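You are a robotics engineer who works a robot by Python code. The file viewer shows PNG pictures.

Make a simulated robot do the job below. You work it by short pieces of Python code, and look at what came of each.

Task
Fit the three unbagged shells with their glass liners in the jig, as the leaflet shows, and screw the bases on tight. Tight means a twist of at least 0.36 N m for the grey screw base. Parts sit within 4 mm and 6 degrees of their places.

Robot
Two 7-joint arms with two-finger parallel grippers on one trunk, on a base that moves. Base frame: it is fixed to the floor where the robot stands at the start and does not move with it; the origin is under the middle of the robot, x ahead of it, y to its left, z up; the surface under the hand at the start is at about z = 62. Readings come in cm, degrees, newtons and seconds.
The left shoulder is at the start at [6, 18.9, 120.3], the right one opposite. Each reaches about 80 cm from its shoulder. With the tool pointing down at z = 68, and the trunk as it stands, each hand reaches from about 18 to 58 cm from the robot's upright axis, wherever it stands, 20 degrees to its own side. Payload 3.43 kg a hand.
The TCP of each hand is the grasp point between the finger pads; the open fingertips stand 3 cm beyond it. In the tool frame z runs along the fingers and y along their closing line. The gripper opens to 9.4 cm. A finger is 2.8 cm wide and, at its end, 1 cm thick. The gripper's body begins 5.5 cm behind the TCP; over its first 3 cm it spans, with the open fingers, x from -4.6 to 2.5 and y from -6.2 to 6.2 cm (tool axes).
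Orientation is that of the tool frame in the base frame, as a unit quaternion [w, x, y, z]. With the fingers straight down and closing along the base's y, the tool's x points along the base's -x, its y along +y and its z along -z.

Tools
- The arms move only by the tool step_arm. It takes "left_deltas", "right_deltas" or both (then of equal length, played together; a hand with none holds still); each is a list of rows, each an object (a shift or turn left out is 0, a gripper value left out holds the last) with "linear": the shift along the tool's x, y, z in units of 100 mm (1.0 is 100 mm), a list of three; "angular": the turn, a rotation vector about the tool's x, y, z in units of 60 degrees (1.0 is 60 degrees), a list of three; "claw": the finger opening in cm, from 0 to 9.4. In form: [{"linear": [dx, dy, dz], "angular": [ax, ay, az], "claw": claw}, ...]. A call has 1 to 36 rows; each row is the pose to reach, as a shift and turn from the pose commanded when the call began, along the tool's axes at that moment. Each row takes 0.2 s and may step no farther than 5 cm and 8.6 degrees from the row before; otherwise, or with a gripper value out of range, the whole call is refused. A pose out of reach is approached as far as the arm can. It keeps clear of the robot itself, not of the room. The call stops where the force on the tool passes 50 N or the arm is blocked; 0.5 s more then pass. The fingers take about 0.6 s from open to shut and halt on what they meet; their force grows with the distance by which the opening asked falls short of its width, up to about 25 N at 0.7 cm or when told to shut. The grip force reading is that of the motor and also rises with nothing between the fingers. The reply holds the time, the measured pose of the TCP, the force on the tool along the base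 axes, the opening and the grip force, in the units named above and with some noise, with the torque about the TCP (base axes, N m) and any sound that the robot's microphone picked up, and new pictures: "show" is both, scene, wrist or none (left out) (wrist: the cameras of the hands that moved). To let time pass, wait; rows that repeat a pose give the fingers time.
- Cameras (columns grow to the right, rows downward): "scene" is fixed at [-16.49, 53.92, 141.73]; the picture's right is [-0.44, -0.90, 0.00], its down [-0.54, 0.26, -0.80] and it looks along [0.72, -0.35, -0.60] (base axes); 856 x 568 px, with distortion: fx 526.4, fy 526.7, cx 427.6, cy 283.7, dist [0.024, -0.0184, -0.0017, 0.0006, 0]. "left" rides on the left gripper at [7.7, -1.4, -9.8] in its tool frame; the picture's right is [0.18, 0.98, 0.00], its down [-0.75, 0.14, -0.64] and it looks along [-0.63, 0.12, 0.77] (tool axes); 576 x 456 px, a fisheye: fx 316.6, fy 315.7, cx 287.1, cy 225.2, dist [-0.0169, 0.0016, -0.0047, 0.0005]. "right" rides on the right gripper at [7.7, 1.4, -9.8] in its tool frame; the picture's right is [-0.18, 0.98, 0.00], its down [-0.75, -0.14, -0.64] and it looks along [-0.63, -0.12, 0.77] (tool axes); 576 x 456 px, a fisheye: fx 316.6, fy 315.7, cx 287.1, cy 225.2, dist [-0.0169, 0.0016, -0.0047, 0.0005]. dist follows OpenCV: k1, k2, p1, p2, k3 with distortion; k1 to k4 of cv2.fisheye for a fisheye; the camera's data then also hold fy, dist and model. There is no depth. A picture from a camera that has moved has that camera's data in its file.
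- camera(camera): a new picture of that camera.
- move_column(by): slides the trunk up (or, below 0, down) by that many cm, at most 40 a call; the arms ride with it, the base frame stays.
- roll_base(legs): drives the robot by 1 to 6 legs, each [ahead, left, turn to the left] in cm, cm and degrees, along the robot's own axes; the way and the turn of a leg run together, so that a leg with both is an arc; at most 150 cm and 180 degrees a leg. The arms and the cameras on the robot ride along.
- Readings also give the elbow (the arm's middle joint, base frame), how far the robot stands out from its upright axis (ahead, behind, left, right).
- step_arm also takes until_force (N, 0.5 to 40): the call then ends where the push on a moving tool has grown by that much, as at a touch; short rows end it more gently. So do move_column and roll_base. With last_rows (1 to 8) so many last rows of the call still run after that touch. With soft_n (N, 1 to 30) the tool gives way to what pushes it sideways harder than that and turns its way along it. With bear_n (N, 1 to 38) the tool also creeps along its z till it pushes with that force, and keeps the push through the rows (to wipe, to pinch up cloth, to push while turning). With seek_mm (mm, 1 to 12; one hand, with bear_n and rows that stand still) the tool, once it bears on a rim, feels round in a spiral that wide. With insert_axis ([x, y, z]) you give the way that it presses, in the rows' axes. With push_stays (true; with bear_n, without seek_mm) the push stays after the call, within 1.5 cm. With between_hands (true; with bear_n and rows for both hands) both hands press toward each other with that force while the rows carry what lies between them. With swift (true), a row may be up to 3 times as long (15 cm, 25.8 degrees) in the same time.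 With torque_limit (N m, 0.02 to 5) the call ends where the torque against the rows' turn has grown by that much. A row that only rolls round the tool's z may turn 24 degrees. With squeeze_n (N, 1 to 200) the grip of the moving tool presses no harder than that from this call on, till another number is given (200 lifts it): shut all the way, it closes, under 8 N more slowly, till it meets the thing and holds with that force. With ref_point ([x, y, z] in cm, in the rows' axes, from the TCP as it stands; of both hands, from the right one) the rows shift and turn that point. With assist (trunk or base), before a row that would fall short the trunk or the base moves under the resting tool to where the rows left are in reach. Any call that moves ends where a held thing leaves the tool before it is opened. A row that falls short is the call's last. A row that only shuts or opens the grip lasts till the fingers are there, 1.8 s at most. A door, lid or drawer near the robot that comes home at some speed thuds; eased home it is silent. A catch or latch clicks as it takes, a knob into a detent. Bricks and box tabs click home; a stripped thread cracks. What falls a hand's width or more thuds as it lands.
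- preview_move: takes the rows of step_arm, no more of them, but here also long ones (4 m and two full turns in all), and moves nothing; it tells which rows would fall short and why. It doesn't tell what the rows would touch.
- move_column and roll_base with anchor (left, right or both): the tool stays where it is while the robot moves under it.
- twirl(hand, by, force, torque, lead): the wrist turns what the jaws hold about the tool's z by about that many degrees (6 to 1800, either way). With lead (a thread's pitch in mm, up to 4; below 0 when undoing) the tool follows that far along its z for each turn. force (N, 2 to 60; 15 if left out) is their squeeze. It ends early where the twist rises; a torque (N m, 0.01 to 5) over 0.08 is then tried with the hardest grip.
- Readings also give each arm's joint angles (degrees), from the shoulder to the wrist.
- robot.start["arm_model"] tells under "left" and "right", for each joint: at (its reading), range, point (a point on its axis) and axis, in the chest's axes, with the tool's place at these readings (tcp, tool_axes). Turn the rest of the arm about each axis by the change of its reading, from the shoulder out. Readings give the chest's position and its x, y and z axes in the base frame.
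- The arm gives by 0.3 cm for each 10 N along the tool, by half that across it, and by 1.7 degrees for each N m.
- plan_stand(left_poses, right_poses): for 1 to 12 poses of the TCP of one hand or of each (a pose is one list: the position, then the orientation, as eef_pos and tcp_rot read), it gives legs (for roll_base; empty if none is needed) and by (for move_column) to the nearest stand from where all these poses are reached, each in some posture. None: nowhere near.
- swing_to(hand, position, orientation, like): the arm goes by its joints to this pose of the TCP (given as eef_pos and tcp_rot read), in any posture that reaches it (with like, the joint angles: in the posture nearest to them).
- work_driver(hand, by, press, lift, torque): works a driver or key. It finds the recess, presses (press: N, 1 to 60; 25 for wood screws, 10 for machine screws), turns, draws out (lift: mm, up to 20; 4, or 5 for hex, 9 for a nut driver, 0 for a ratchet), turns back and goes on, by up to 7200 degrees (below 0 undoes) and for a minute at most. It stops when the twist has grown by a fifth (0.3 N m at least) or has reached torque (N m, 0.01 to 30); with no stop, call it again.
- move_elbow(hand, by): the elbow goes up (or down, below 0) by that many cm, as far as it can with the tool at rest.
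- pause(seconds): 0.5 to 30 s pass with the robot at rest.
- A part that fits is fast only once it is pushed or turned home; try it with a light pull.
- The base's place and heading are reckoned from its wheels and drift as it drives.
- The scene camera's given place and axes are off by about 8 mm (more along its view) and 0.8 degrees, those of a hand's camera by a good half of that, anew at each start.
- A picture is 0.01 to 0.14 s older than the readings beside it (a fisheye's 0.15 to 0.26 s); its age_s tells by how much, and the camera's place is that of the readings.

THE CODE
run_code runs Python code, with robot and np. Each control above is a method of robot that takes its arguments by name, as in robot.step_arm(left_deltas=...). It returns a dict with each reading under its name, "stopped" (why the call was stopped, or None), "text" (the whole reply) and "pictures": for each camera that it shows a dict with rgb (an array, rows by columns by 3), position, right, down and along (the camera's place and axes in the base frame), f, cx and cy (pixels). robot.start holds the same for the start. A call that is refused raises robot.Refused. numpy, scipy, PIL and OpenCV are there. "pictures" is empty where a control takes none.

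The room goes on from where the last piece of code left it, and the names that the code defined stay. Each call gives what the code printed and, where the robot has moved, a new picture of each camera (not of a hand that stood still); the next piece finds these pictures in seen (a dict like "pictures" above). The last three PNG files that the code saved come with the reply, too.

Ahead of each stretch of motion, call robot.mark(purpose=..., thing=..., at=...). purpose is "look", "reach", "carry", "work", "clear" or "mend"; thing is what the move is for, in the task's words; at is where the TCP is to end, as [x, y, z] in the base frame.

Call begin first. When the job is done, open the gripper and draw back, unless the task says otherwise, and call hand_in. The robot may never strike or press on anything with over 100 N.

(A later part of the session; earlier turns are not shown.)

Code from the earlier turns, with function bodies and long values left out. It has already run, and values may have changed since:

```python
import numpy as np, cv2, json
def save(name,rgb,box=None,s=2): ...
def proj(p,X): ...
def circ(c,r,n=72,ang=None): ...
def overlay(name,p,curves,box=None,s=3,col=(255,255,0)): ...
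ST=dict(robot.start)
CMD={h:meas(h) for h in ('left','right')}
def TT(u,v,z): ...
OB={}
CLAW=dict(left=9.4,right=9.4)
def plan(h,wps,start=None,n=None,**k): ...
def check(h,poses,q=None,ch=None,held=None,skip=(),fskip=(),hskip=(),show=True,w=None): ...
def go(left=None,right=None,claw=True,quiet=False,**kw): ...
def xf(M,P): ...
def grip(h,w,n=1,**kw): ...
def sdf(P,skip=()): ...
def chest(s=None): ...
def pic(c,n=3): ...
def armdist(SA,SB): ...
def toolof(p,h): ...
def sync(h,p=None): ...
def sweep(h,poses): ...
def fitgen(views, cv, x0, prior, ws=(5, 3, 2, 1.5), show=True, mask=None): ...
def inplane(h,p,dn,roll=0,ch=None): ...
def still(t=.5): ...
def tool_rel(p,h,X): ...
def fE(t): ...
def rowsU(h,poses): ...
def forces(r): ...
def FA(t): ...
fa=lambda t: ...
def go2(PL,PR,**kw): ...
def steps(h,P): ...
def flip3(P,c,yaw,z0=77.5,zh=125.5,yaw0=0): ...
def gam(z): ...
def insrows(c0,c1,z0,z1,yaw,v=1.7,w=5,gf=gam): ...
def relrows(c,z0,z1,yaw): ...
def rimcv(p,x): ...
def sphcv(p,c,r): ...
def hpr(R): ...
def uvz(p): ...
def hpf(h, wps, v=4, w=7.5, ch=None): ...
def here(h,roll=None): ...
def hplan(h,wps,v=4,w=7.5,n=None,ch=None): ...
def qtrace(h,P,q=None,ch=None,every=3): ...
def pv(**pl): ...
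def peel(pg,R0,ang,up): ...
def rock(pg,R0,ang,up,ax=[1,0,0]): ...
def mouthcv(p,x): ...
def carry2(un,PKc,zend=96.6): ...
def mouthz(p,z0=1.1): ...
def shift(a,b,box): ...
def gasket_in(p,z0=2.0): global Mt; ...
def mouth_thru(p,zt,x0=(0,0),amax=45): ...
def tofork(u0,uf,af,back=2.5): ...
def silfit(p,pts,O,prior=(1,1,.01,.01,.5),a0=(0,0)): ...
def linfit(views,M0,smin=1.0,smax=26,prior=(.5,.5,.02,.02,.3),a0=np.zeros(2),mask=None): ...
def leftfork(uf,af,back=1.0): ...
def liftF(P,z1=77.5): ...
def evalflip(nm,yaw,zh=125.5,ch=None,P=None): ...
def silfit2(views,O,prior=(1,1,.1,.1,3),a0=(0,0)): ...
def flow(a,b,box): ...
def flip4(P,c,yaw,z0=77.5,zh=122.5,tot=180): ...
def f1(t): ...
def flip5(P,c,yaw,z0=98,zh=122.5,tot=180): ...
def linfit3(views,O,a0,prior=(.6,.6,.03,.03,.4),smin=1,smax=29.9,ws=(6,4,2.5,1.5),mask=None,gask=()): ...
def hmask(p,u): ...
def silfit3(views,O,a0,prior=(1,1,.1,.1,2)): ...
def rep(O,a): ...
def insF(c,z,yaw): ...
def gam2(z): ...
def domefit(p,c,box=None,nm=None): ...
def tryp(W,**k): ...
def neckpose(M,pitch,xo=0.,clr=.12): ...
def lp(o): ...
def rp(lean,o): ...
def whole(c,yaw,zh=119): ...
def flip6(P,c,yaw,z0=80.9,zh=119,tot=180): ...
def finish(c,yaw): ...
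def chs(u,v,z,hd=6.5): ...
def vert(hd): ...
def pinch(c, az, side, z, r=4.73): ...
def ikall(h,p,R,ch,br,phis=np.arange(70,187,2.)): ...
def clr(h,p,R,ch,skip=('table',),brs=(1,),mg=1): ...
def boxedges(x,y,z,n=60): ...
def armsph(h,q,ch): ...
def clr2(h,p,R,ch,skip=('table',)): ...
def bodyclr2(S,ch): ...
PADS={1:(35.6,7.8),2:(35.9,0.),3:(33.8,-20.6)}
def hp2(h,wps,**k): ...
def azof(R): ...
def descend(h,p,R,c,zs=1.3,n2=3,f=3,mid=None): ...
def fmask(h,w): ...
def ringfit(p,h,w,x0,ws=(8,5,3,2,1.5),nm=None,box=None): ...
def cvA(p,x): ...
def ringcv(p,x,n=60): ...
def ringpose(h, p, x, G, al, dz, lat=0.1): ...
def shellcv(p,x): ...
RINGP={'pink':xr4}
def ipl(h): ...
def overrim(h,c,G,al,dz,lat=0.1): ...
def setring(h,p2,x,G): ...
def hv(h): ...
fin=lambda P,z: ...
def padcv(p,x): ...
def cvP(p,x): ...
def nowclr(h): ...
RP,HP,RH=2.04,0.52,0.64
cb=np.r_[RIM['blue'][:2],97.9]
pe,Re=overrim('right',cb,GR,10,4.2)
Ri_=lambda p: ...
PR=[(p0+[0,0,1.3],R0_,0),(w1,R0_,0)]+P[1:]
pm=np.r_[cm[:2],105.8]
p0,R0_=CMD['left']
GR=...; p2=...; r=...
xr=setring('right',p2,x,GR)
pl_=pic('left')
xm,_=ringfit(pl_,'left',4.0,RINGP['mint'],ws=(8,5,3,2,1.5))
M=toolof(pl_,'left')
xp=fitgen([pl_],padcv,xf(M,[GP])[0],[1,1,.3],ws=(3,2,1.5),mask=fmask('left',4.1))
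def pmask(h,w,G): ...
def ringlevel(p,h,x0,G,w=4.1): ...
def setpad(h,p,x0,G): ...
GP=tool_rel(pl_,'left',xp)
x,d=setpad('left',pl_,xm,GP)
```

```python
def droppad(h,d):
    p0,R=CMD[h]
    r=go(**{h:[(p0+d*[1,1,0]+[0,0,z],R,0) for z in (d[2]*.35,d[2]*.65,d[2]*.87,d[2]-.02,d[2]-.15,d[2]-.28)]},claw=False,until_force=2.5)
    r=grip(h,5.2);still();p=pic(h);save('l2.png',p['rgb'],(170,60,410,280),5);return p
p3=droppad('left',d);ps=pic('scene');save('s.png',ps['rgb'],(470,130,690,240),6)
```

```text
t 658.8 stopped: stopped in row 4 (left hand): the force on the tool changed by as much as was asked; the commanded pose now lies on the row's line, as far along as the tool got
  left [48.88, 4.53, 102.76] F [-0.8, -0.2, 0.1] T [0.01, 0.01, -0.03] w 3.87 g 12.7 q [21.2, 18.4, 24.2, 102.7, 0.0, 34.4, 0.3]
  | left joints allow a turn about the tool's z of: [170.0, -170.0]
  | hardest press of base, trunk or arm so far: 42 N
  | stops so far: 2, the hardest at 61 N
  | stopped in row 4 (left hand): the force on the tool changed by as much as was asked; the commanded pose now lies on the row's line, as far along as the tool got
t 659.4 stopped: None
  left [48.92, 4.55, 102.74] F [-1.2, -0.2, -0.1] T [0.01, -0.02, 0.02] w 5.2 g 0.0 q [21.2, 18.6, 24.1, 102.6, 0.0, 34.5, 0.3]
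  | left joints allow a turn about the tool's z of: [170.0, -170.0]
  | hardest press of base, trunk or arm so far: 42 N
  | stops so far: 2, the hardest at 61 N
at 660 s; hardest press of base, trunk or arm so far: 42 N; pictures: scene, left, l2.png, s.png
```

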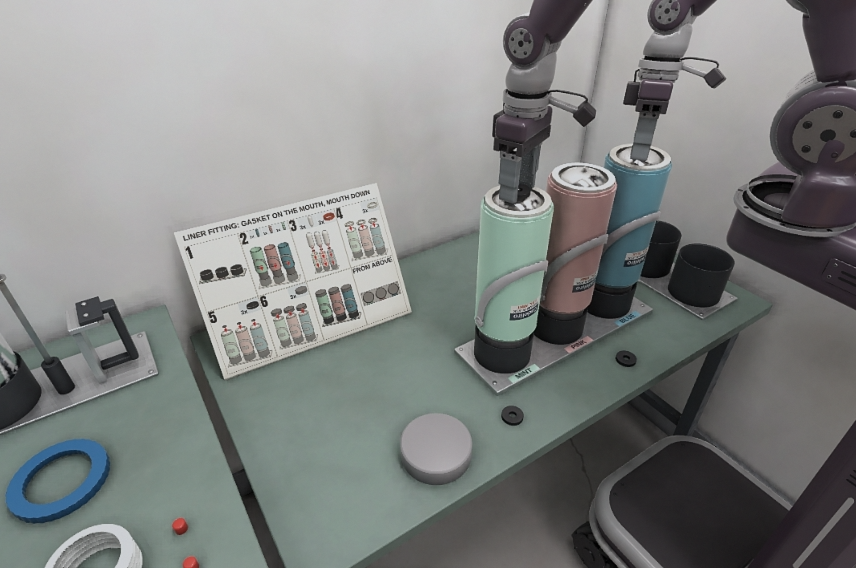

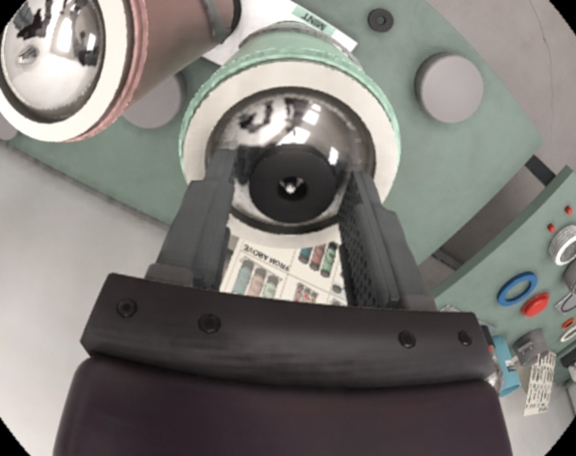

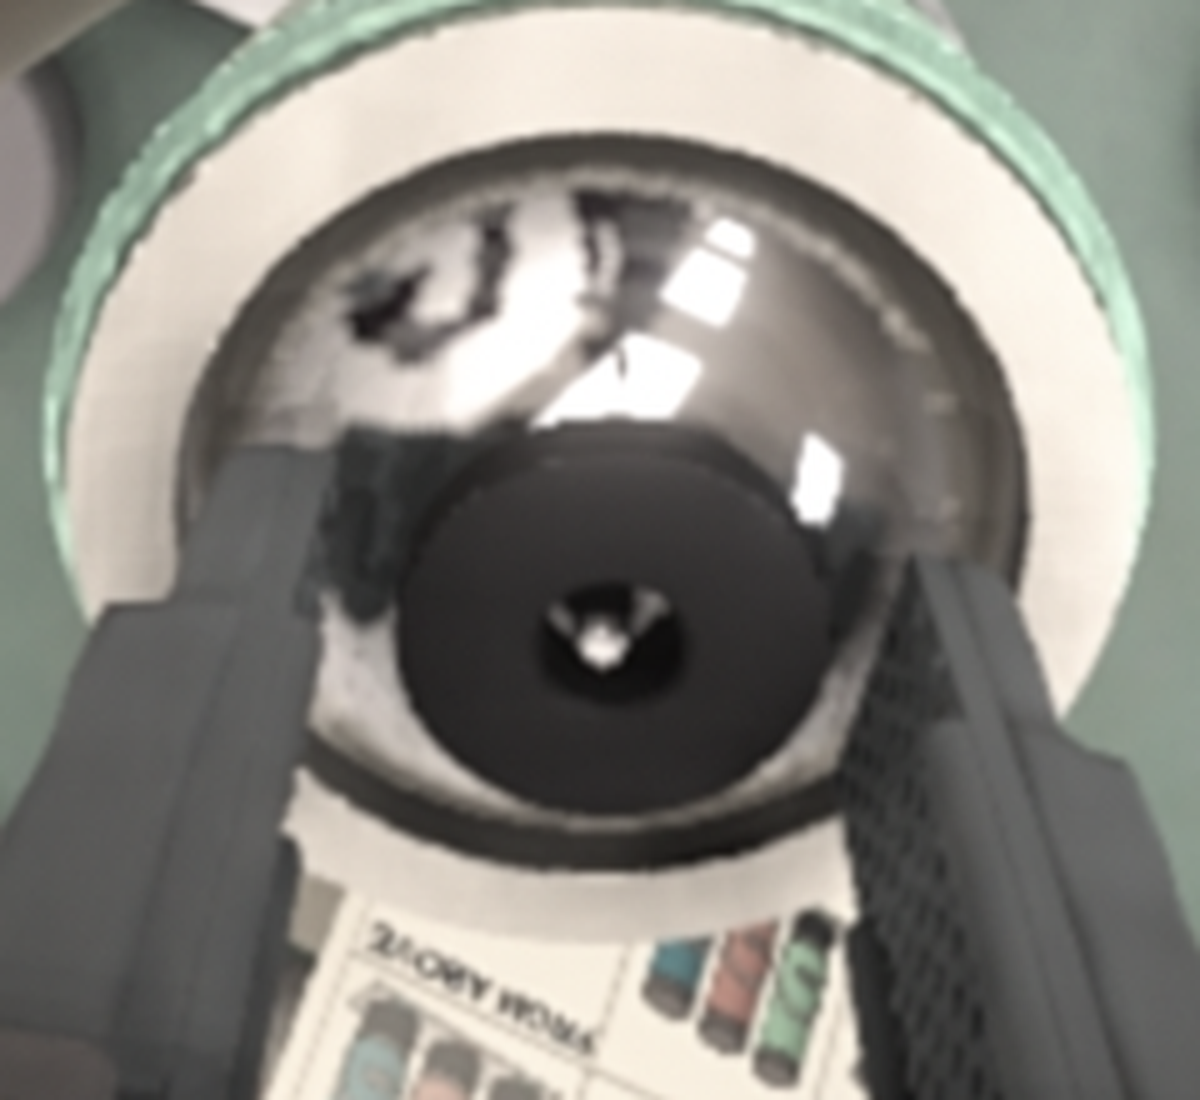

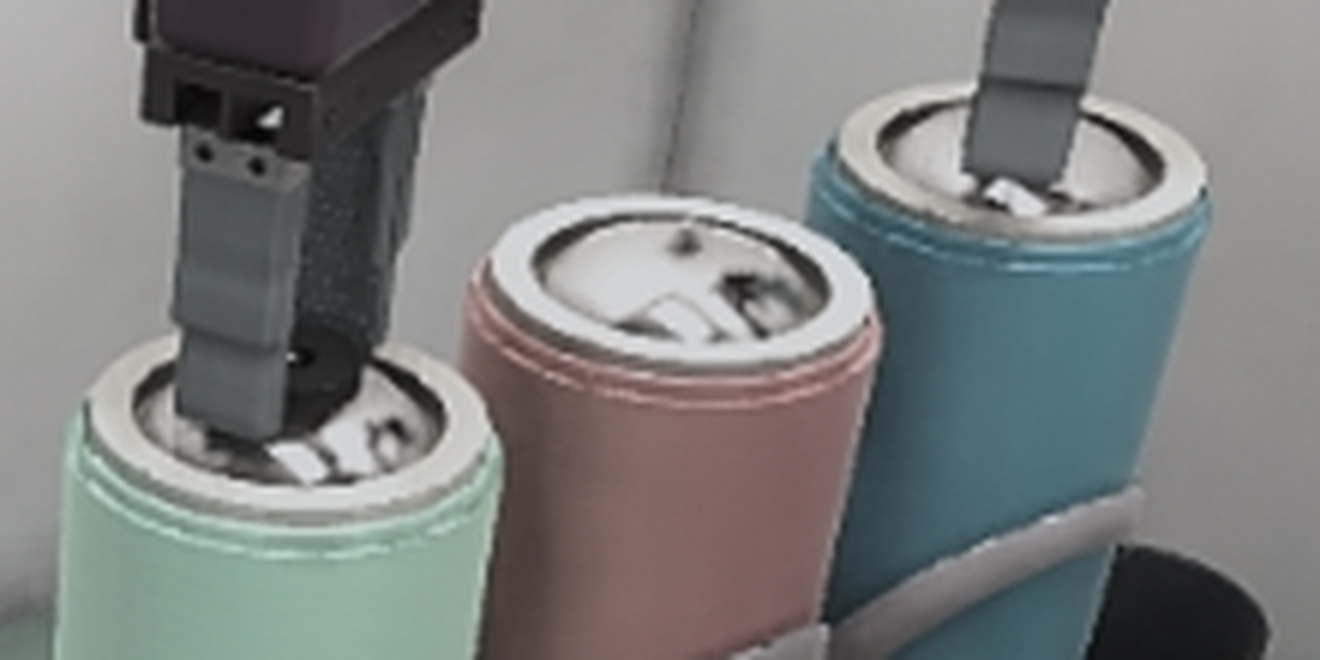

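```python
sync('left');sync('right');CLAW['right']=2.0
for k in ('pink','mint','blue'): OB[k+'D']=[(RINGP[k][0],RINGP[k][1],5.6,98,98.9),(RINGP[k][0],RINGP[k][1],2.2,98,100.7)]
p0,R0_=CMD['left'];g1=TT(*PADS[1],72);PL=plan('left',[(p0+[0,0,3],R0_,5.4),(TT(41,4,106),vert(28),5.4),(TT(34.5,7.5,98),vert(22),5.4),(TT(34.3,7.8,84),vert(20),5.4),(g1,vert(20),5.4)],v=4)
p0,R0_=CMD['right'];g3=TT(*PADS[3],72);PR=plan('right',[(p0+[0,0,2.5],R0_,2.2),(TT(39,-24,105),vert(30),4),(TT(33.8,-21.5,97),vert(15),5.4),(TT(33.6,-20.6,84),vert(10),5.4),(g3,vert(10),5.4)],n=len(PL))
print(len(PL),steps('left',PL),steps('right',PR),armdist(sweep('left',PL),sweep('right',PR)));check('left',fin(PL,65),skip=('table',));check('right',fin(PR,65),skip=('table',))
print(robot.preview_move(left_deltas=rowsU('left',fin(PL,65)),right_deltas=rowsU('right',fin(PR,65)))['text'])
m,Q,ph=ikall('right',TT(*PADS[3],65),vert(10),chest(),1,np.arange(130,181,5.))
for i in np.where(m>0)[0]:
    S=armsph('right',Q[i],chest());print(ph[i],Q[i].round(0),round(min((x-S[:,3]).min() for x in sdf(S[:,:3],('table',)).values()),1),round(bodyclr2(S[10:],chest()),1))
```

```text
15 (np.float64(1.9), np.float64(3.8)) (np.float64(6.4), np.float64(3.7)) 8.460608473708032
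left n 16 ikerr 0.02 qend [ 45.  76.  41.  66.   1.  -3. -33.] qmin [ 21.   7.  22.  66.  -1.  -4. -34.] qmax [ 47.  76.  45. 117.   1.  39.   0.] 
    [(('fing', 'mintD'), (0.3, 0)), (('body', 'mintJ'), (2.6, 14)), (('fing', 'mintJ'), (2.8, 0)), (('body', 'cupM'), (3.8, 15)), (('arm', 'mintJ'), (4.2, 15))]
right n 16 ikerr 0.01 qend [-58.  82.  32.  57.   0.   9.  54.] qmin [-58.  16.  23.  57.   0.   7. -17.] qmax [-32.  82.  37. 103.  15.  44.  54.] 
    [(('fing', 'blueD'), (0.3, 0)), (('fing', 'blueJ'), (2.7, 0)), (('body', 'pinkJ'), (3.8, 15)), (('arm', 'pinkJ'), (4.5, 15)), (('fing', 'pinkJ'), (4.7, 0))]
right hand would fall short: row 7, 8, 9, 10, 11, 12, 13, 14, 15, 16 (row 7: the arm would meet the robot's body; short by 0.9 cm and 1.0 degrees; another posture of the arm reaches the last pose; with assist the robot looks for a place from which the rows are in reach)
155.0 [-58.  75.  70.  11.  -0.  25.  54.] 4.4 -1.4
160.0 [-58.  74.  62.  24.  -0.  20.  54.] 4.4 -0.3
165.0 [-58.  76.  51.  38.  -0.  15.  54.] 4.4 0.9
170.0 [-58.  81.  36.  53.  -0.  10.  55.] 4.4 1.8
175.0 [-58.  90.  13.  72.  -0.   5.  55.] 4.4 1.8
at 660 s; hardest press of base, trunk or arm so far: 42 N; pictures: scene
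```

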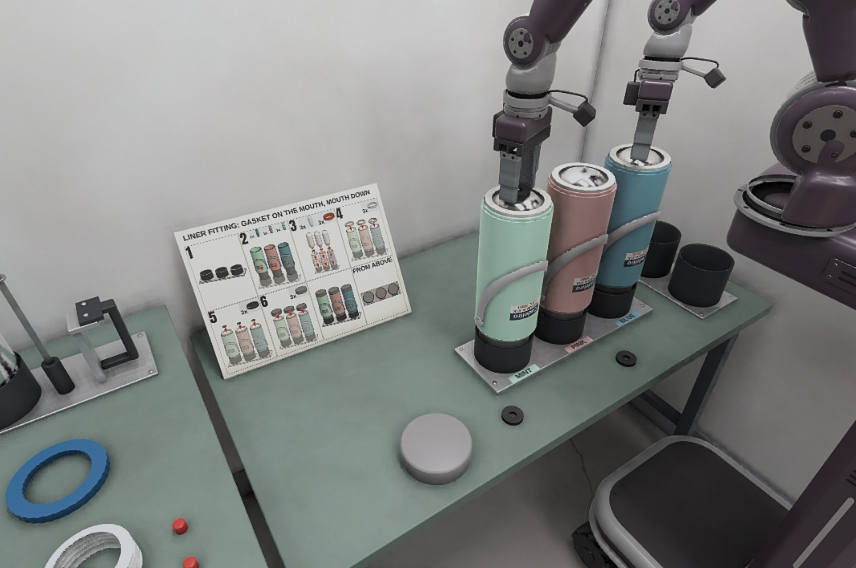

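```python
for hd,ux in ((60,34.5),(70,35),(80,35)):
    PR=plan('right',[(p0+[0,0,2.5],R0_,2.2),(TT(40,-24,105),vert(50),4),(TT(ux,-22,97),vert(hd),5.4),(TT(ux-.5,-21,84),vert(hd),5.4),(g3,vert(hd),5.4)],n=len(PL))
    t=robot.preview_move(left_deltas=rowsU('left',fin(PL,65)),right_deltas=rowsU('right',fin(PR,65)))['text'];print(hd,t);check('right',fin(PR,65),skip=('table',))
    if 'every row' in t: break
```

```text
60 every row is in reach
right n 16 ikerr 0.01 qend [-58.  82.  32.  57.   0.   9.   4.] qmin [-58.  16.  23.  57.   0.   8. -17.] qmax [-32.  82.  38. 102.  15.  44.   4.] 
    [(('fing', 'blueD'), (0.3, 0)), (('fing', 'blueJ'), (2.7, 0)), (('body', 'pinkJ'), (3.3, 10)), (('body', 'blueJ'), (4.2, 10)), (('arm', 'pinkJ'), (4.5, 15))]
at 660 s; hardest press of base, trunk or arm so far: 42 N; pictures: scene
```

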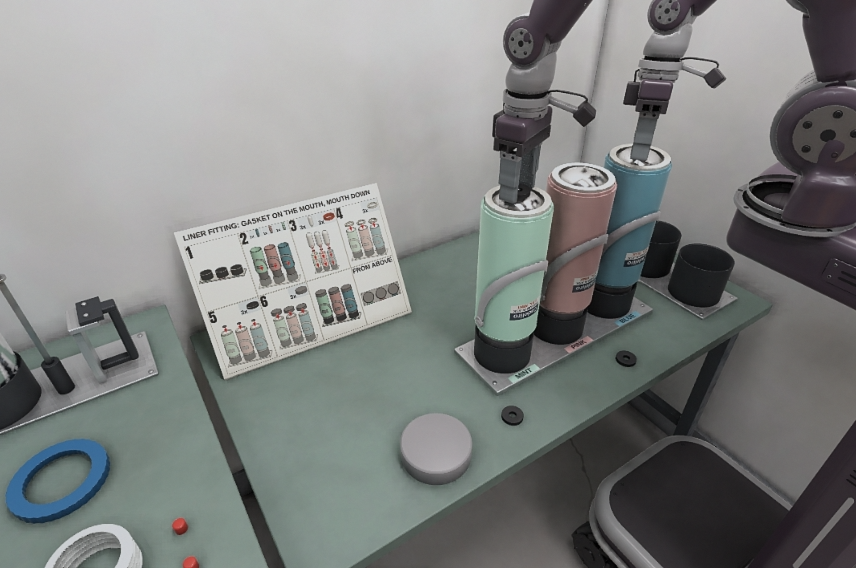

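```python
robot.mark(purpose='reach',thing='the two remaining black pads',at=[float(v) for v in TT(*PADS[1],65)])
r=go(left=PL,right=PR);still();pl_=pic('left');pr_=pic('right');nowclr('left');nowclr('right');print(ST['chest position'])
x1=fitgen([pl_],padcv,TT(*PADS[1],62.55),[1,1,.05],ws=(8,5,3,2,1.5));x3=fitgen([pr_],padcv,TT(*PADS[3],62.55),[1,1,.05],ws=(12,8,5,3,2,1.5));print(uvz(x1),uvz(x3))
overlay('l.png',pl_,[padcv(pl_,x1)[0]],(200,60,400,200),4);overlay('r.png',pr_,[padcv(pr_,x3)[0]],(200,60,400,200),4);ps=pic('scene');save('s.png',ps['rgb'],(470,130,690,240),6)
```

```text
t 663.6 stopped: None
  left [34.99, 11.19, 71.97] F [-0.9, 0.3, 0.4] T [0.01, -0.02, -0.02] w 5.41 g 0.1 q [45.2, 43.4, 59.5, 75.5, -6.1, 1.4, -25.2]
  right [35.89, -16.99, 72.2] F [-0.3, 0.8, 0.2] T [-0.06, -0.01, 0.03] w 5.44 g 0.0 q [-58.0, 59.4, 31.5, 82.2, -0.1, 6.8, 4.8]
  | left joints allow a turn about the tool's z of: [300.0, -360.0]
  | right joints allow a turn about the tool's z of: [170.0, -170.0]
  | hardest press of base, trunk or arm so far: 42 N
  | stops so far: 2, the hardest at 61 N
left [('mintJ', 4.5), ('mintD', 6.1), ('cupM', 13.7)]
right [('pinkJ', 5.0), ('wallR', 6.2), ('blueJ', 7.0)]
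[11.92, -31.3, 114.79]
fit [34.33 11.74 62.52] cost 0.07 58
fit [ 36.25 -16.99  62.59] cost 0.20 53
[35.44  7.78 62.52] [ 34.09 -20.99  62.59]
at 664 s; hardest press of base, trunk or arm so far: 42 N; pictures: scene, right, left, l.png, r.png, s.png
```

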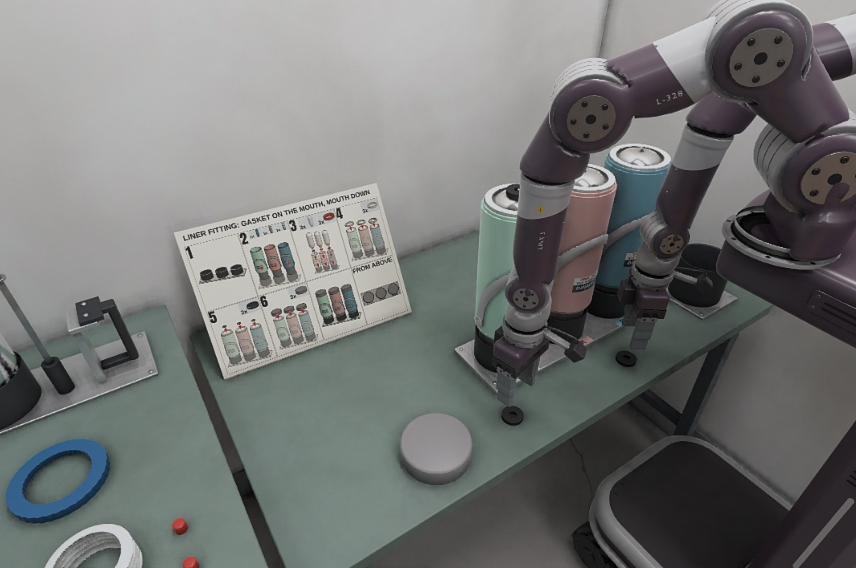

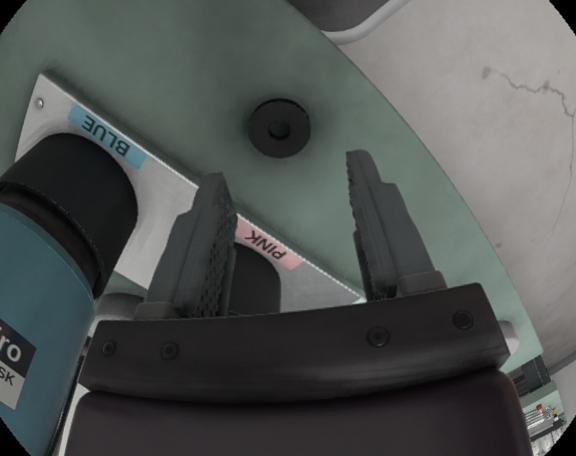

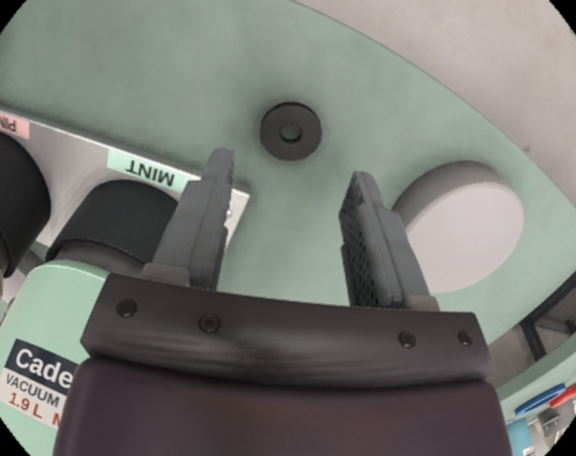

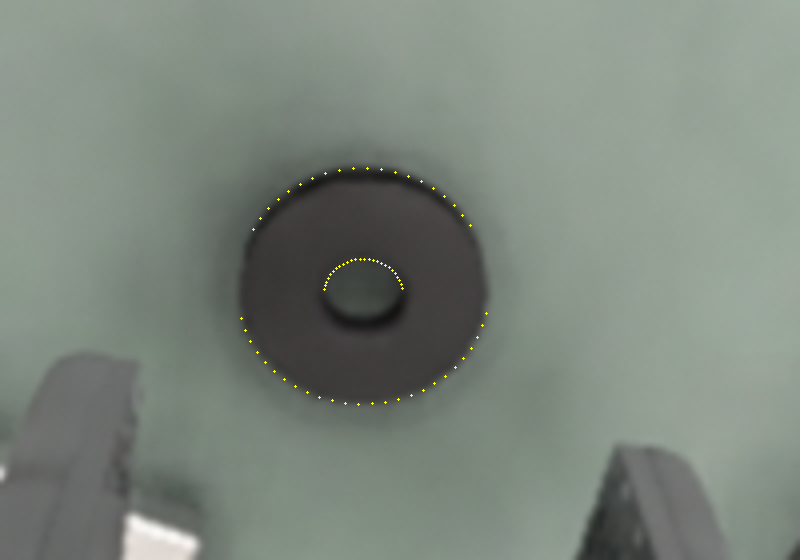

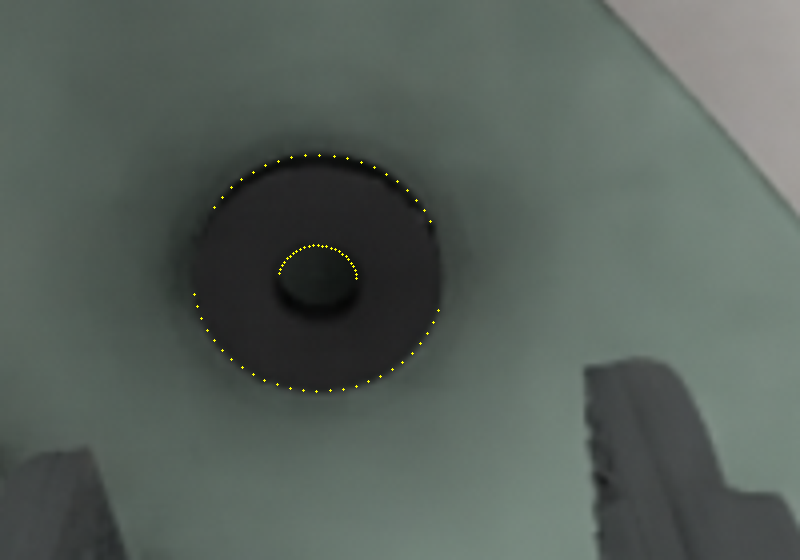

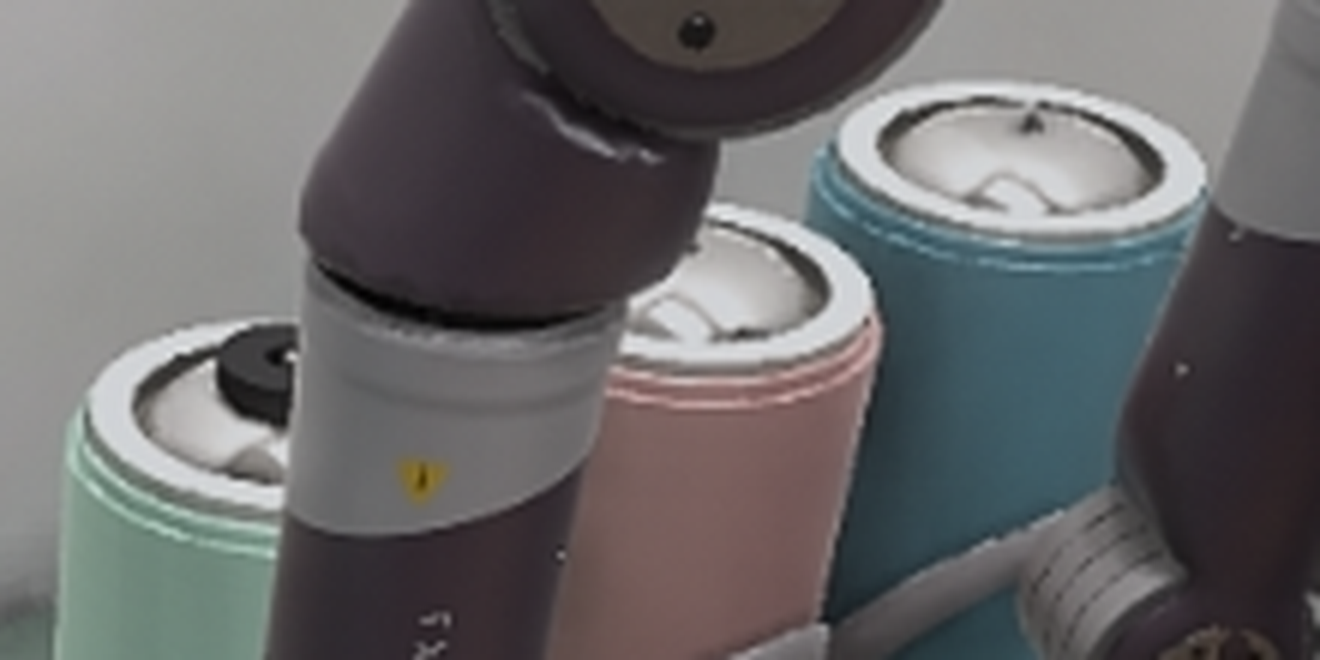

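```python
RL=CMD['left'][1];RR=CMD['right'][1];pL=np.r_[x1[:2],64.97];pR=np.r_[x3[:2],65.12];n=5
PL=plan('left',[(pL+[0,0,1.2],RL,5.4)],n=n);PR=plan('right',[(pR+[0,0,1.2],RR,5.4)],n=n)
t=robot.preview_move(left_deltas=rowsU('left',fin(PL,64.8)),right_deltas=rowsU('right',fin(PR,64.8)))['text'];print(t)
if 'every row' in t:
    r=go(left=PL,right=PR);nowclr('left');nowclr('right')
    if not r['stopped']:
        zs=(.75,.4,.2,.05,-.1,-.25);r=go(left=[(pL+[0,0,z],RL,5.4) for z in zs],right=[(pR+[0,0,z],RR,5.4) for z in zs],until_force=2.5,claw=False)
        still()
        for h,x_ in (('left',x1),('right',x3)):
            p_=pic(h);print(h,tool_rel(p_,h,fitgen([p_],padcv,x_,[1,1,.3],ws=(5,3,2,1.5),mask=fmask(h,5.4))).round(2),ST[h+'_mean force'])
```

```text
every row is in reach
t 665.4 stopped: None
  left [34.9, 11.29, 65.99] F [-0.4, 0.3, -0.1] T [0.02, -0.03, 0.02] w 5.41 g 0.1 q [45.4, 55.5, 60.8, 62.4, -7.9, 1.2, -23.7]
  right [36.15, -17.38, 66.41] F [0.6, -0.2, -1.0] T [0.02, -0.04, 0.02] w 5.44 g 0.2 q [-57.5, 70.9, 30.4, 72.9, -0.1, 5.7, 4.2]
  | left joints allow a turn about the tool's z of: [300.0, -360.0]
  | right joints allow a turn about the tool's z of: [170.0, -190.0]
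  | hardest press of base, trunk or arm so far: 42 N
  | stops so far: 2, the hardest at 61 N
left [('mintJ', 4.4), ('mintD', 6.1), ('cupM', 9.3)]
right [('pinkJ', 4.7), ('wallR', 6.2), ('blueJ', 6.4)]
t 666.9 stopped: stopped in row 5 (left hand): the force on the tool changed by as much as was asked; the commanded pose now lies on the row's line, as far along as the tool got
  left [35.0, 11.28, 65.02] F [-0.2, 0.6, -0.2] T [0.03, -0.01, -0.03] w 5.37 g 0.1 q [45.4, 58.0, 60.7, 60.1, -8.2, 1.1, -23.4]
  right [36.22, -17.45, 65.3] F [0.0, 1.0, 0.0] T [-0.02, 0.04, 0.03] w 5.44 g 0.1 q [-57.4, 72.9, 30.1, 71.2, -0.1, 5.6, 4.1]
  | left joints allow a turn about the tool's z of: [300.0, -360.0]
  | right joints allow a turn about the tool's z of: [170.0, -190.0]
  | hardest press of base, trunk or arm so far: 42 N
  | stops so far: 2, the hardest at 61 N
  | stopped in row 5 (left hand): the force on the tool changed by as much as was asked; the commanded pose now lies on the row's line, as far along as the tool got
fit [34.52 11.78 62.65] cost 0.11 47
left [-0.13 -0.02  2.34] [-0.21, -0.05, -0.08]
fit [ 36.22 -17.13  62.91] cost 0.16 50
right [-0.05 -0.08  2.65] [0.36, 0.27, 0.13]
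at 667 s; hardest press of base, trunk or arm so far: 42 N; pictures: scene, right, left
```

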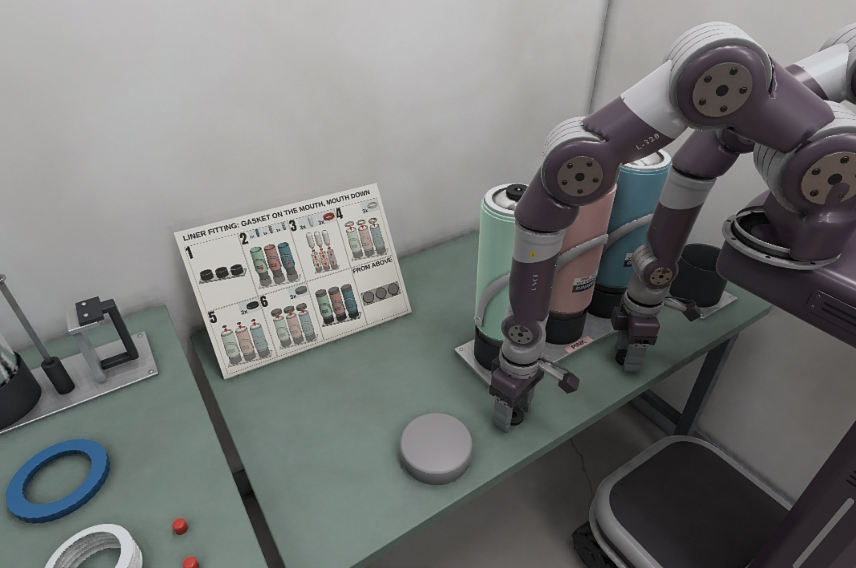

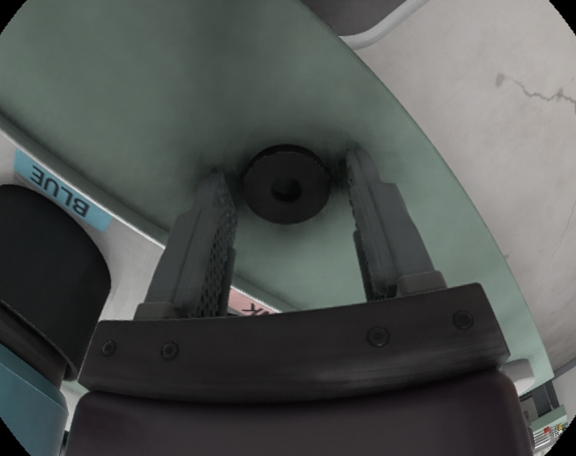

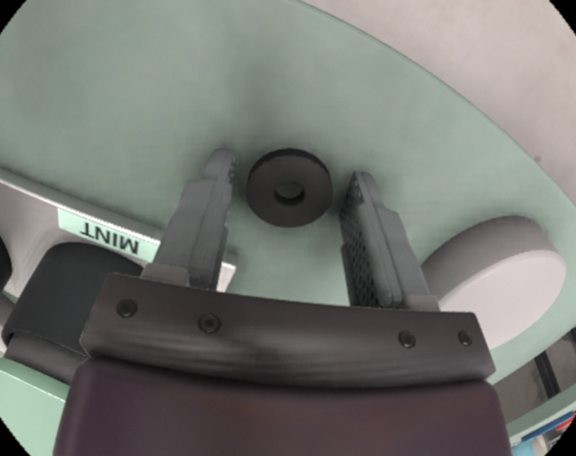

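```python
sync('left');sync('right');p0,R=CMD['right']
r=go(right=[(p0+[0,0,z],R,5.4) for z in (-.15,-.3)],until_force=2.5,claw=False)
sync('right');r=go(left=[(*CMD['left'],0)],right=[(*CMD['right'],0)],squeeze_n=13);still();GPS={}
for h in ('left','right'):
    p_=pic(h);GPS[h]=tool_rel(p_,h,fitgen([p_],padcv,xf(toolof(p_,h),[[0,0,2.38]])[0],[1,1,.3],ws=(5,3,2,1.5),mask=fmask(h,4.1)));print(h,GPS[h].round(2))
p0,R0_=CMD['right'];pb=np.r_[RINGP['blue'][:2],105.5]
PR=plan('right',[(p0+[0,0,4],R0_,0),(TT(34,-21.5,88),R0_,0),(TT(36,-23.5,102.5),vert(57),0),(TT(42,-27,106),vert(48),0),(pb,inplane('right',pb,90),0)],v=4)
p0,R0_=CMD['left'];pw=TT(39,-2,105.5)
PL=plan('left',[(p0+[0,0,4],R0_,0),(TT(34.8,7,88),R0_,0),(TT(35.5,4,101),vert(24),0),(pw,vert(24),0)],n=len(PR))
print(len(PL),steps('left',PL),steps('right',PR),armdist(sweep('left',PL),sweep('right',PR)));check('left',PL,w=4,skip=('table',));check('right',PR,w=4,skip=('table',))
print(robot.preview_move(left_deltas=rowsU('left',PL),right_deltas=rowsU('right',PR))['text'])
```

```text
t 668.3 stopped: None
  right [36.18, -17.52, 65.05] F [0.6, 0.4, -0.9] T [-0.01, -0.01, 0.03] w 5.44 g 0.1 q [-57.3, 73.5, 30.1, 70.7, -0.2, 5.6, 4.0]
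  | right joints allow a turn about the tool's z of: [170.0, -190.0]
  | hardest press of base, trunk or arm so far: 42 N
  | stops so far: 2, the hardest at 61 N
t 669.5 stopped: None
  left [34.97, 11.24, 65.02] F [0.2, 0.0, 0.2] T [-0.03, 0.02, -0.02] w 3.91 g 12.1 q [45.4, 57.6, 61.6, 59.4, -8.2, 1.1, -23.3]
  right [36.36, -17.45, 65.08] F [-0.4, 0.8, 2.4] T [0.0, -0.07, -0.02] w 3.91 g 11.0 q [-57.3, 73.6, 29.9, 70.5, -0.1, 6.0, 4.0]
  | left joints allow a turn about the tool's z of: [300.0, -360.0]
  | right joints allow a turn about the tool's z of: [170.0, -190.0]
  | hardest press of base, trunk or arm so far: 42 N
  | stops so far: 2, the hardest at 61 N
fit [34.26 11.83 62.82] cost 0.18 44
left [-0.15  0.02  2.27]
fit [ 36.32 -17.08  62.85] cost 0.11 46
right [0.   0.01 2.35]
16 (np.float64(0.9), np.float64(3.2)) (np.float64(5.3), np.float64(3.8)) 8.811369249838059
left n 16 ikerr 0.02 qend [ 25. -14.  39. 111.  -0.  44.  -7.] qmin [ 25. -14.  39.  61.  -8.   2. -30.] qmax [ 45.  56.  62. 112.  -0.  44.  -7.] 
    [(('body', 'mintJ'), (2.6, 1)), (('body', 'mintD'), (3.9, 9)), (('arm', 'mintJ'), (4.1, 0)), (('body', 'cupM'), (4.1, 0)), (('fing', 'mintD'), (4.2, 13))]
right n 16 ikerr 0.00 qend [-31.  20.  14.  96.   0.  50.  -0.] qmin [-57.  13.  14.  72.   0.   6.  -0.] qmax [-31.  71.  32. 107.   1.  50.   3.] 
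    [(('fing', 'blueD'), (1.8, 15)), (('body', 'pinkJ'), (3.4, 0)), (('body', 'blueJ'), (4.1, 4)), (('fing', 'blueJ'), (4.2, 11)), (('arm', 'pinkJ'), (4.5, 0))]
every row is in reach
at 670 s; hardest press of base, trunk or arm so far: 42 N; pictures: scene, right, left
```

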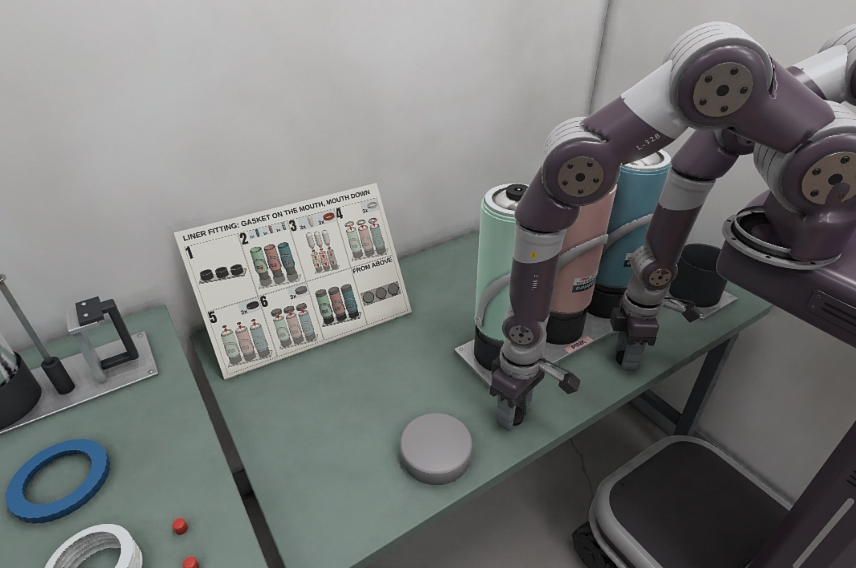

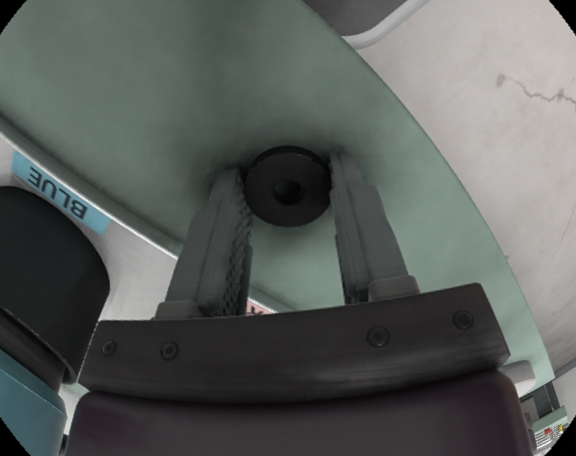

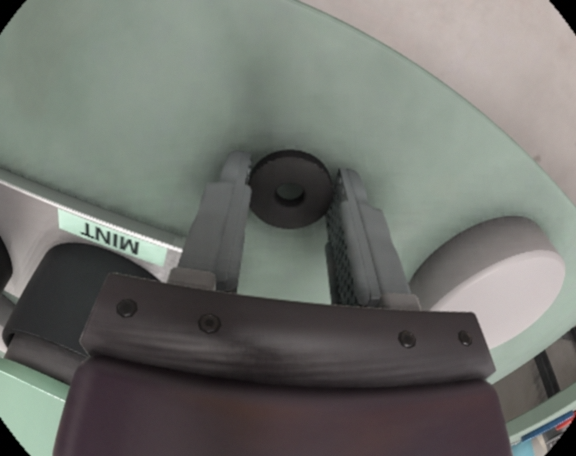

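```python
p0,R0_=CMD['right'];pb=np.r_[RINGP['blue'][:2],104.2];Rb=inplane('right',pb,90)
PR=plan('right',[(p0+[0,0,4],R0_,0),(TT(34,-21.5,88),R0_,0),(TT(36,-23.5,102.5),vert(57),0),(TT(42,-27,106),vert(48),0),(pb+TT(-1,.5,1),Rb,0),(pb,Rb,0)],v=4)
p0,R0_=CMD['left'];PL=plan('left',[(p0+[0,0,4],R0_,0),(TT(34.8,7,88),R0_,0),(TT(35.5,4,101),vert(24),0),(pw,vert(24),0)],n=len(PR))
robot.mark(purpose='carry',thing='black pad onto the blue liner',at=[float(v) for v in np.r_[pb[:2],102.7]])
r=go(left=PL,right=PR,claw=False);still()
def padaim(h,k):
    p=pic(h);M=toolof(p,h);G=tool_rel(p,h,fitgen([p],padcv,xf(M,[GPS[h]])[0],[1,1,.1],ws=(3,2,1.5),mask=fmask(h,4.1)));print('pad in tool',G.round(2))
    xf_=fitgen([p],ringcv,np.r_[RINGP[k][:3],0,0],[1,1,1,5,5],ws=(10,8,5,3,2,1.5),mask=pmask(h,4.1,G));x=ringlevel(p,h,xf_,G)
    d=x[:3]+[0,0,1.15]-xf(M,[G+[0,0,HP]])[0];print('to go',d.round(2))
    overlay('l2.png',p,[ringcv(p,x)[0],padcv(p,xf(M,[G])[0])[0],x[:3]+np.array([[0,0,1.15],[0,0,1.5],[0,0,1.85]])],(170,50,410,270),5);return d,x
d,x=padaim('right','blue')
```

```text
t 673.6 stopped: None
  left [39.07, 1.77, 105.53] F [0.6, 0.1, -0.9] T [-0.01, 0.02, 0.0] w 3.91 g 12.1 q [25.5, -7.8, 33.4, 118.0, -0.1, 36.4, -8.2]
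  right [51.74, -25.54, 104.07] F [0.6, 0.0, -0.2] T [0.02, 0.01, -0.01] w 3.91 g 11.2 q [-31.5, 11.8, 38.4, 82.3, 0.2, 47.5, 0.0]
  | left joints allow a turn about the tool's z of: [160.0, -180.0]
  | right joints allow a turn about the tool's z of: [170.0, -170.0]
  | hardest press of base, trunk or arm so far: 42 N
  | stops so far: 2, the hardest at 61 N
fit [ 51.67 -24.75 101.89] cost 0.29 46
pad in tool [0.05 0.02 2.3 ]
fit [ 51.83 -24.72  98.91  -1.6   -0.71] cost 0.14 76
fit [ 51.83 -24.74  98.93  -0.12  -0.  ] cost 0.30 77
to go [ 0.17  0.01 -1.29]
at 674 s; hardest press of base, trunk or arm so far: 42 N; pictures: scene, right, left, l2.png
```

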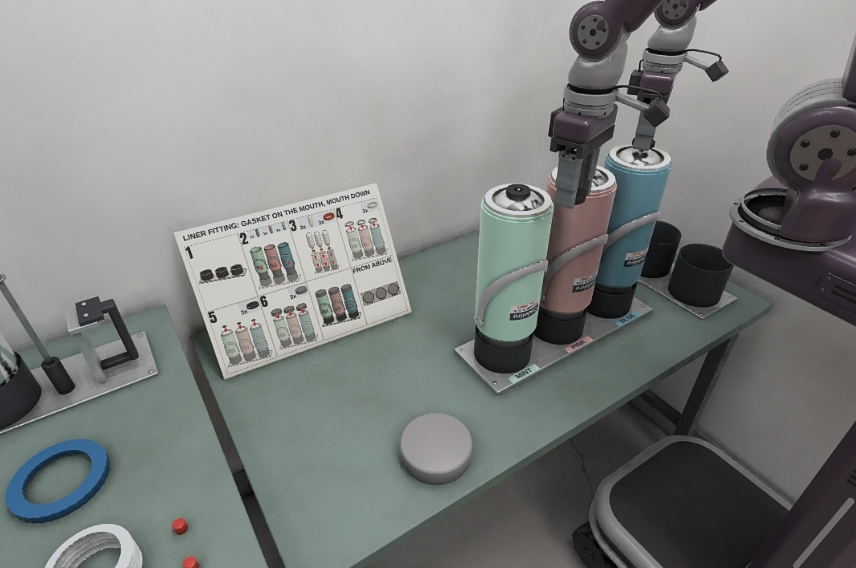

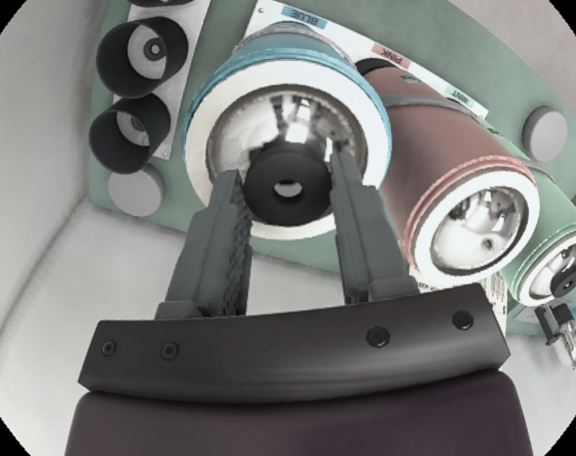

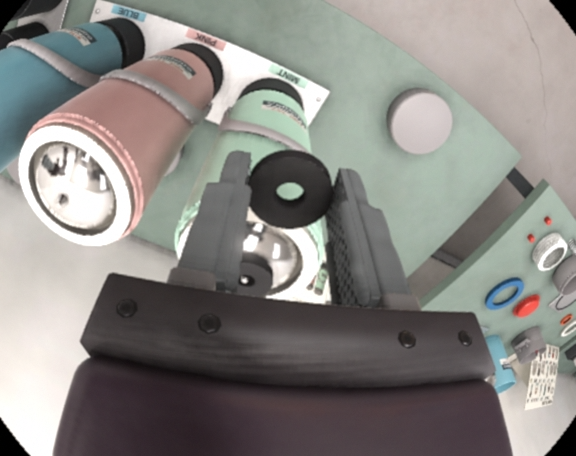

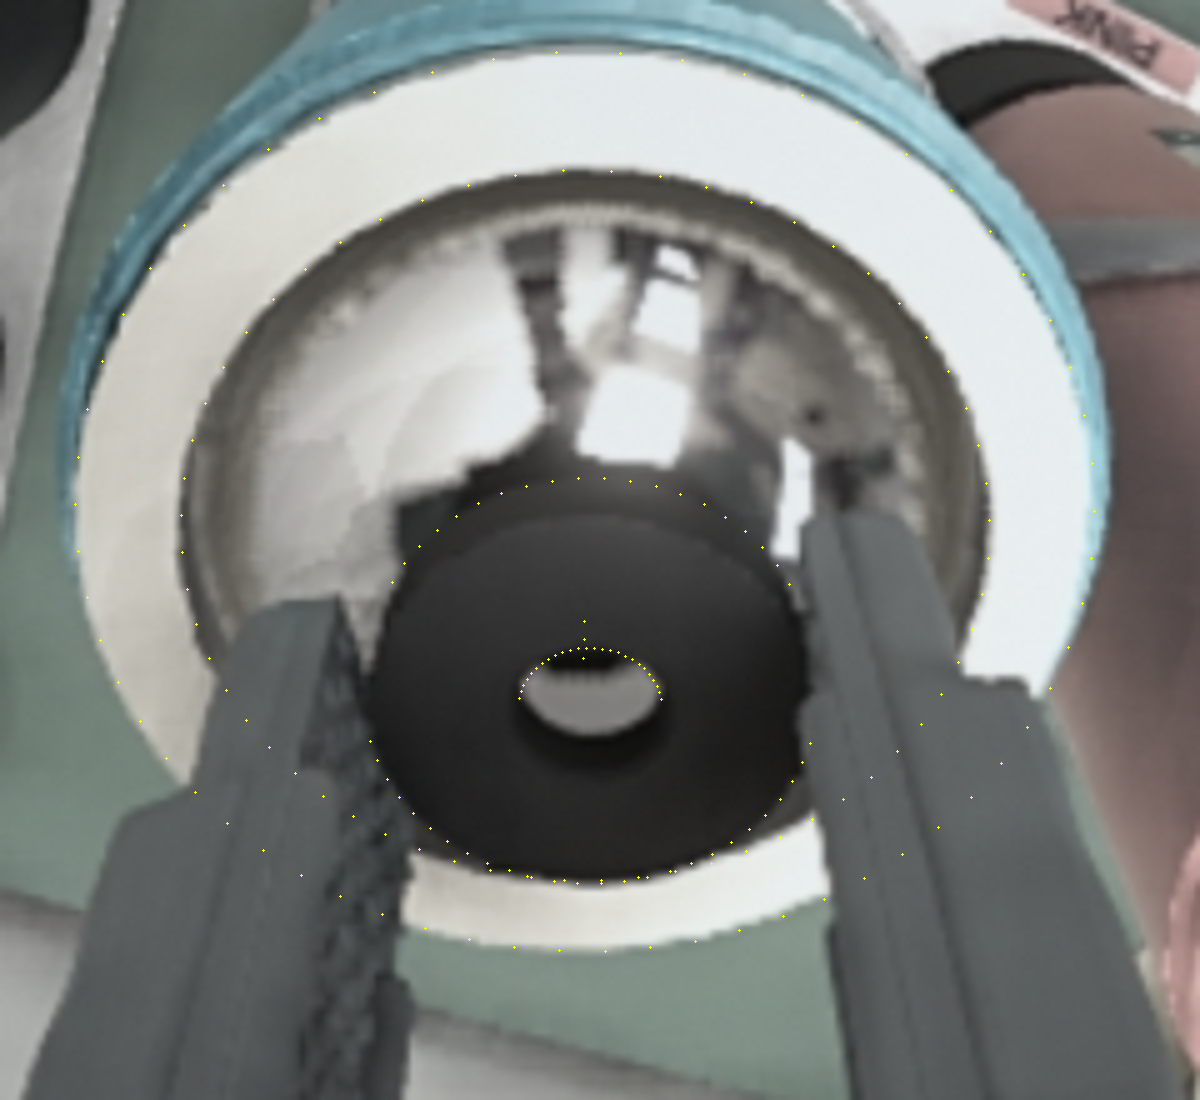

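```python
d=d+[0.04,-0.11,0];p3=droppad('right',d*[.85,.85,1]);RINGP['blue']=x
```

```text
t 676.1 stopped: stopped in row 6 (right hand): the force on the tool changed by as much as was asked; the commanded pose now lies on the row's line, as far along as the tool got
  right [51.95, -25.51, 102.84] F [-0.3, -1.3, -1.0] T [0.02, -0.01, 0.02] w 3.91 g 11.5 q [-31.1, 13.1, 39.1, 82.0, 0.2, 45.7, -0.3]
  | right joints allow a turn about the tool's z of: [170.0, -170.0]
  | hardest press of base, trunk or arm so far: 42 N
  | stops so far: 2, the hardest at 61 N
  | stopped in row 6 (right hand): the force on the tool changed by as much as was asked; the commanded pose now lies on the row's line, as far along as the tool got
t 676.8 stopped: None
  right [51.79, -25.55, 102.83] F [0.4, -0.5, -0.5] T [-0.05, -0.01, 0.01] w 5.25 g 0.0 q [-31.2, 13.1, 39.1, 82.0, 0.1, 45.9, -0.2]
  | right joints allow a turn about the tool's z of: [170.0, -170.0]
  | hardest press of base, trunk or arm so far: 42 N
  | stops so far: 2, the hardest at 61 N
at 677 s; hardest press of base, trunk or arm so far: 42 N; pictures: scene, right, l2.png
```

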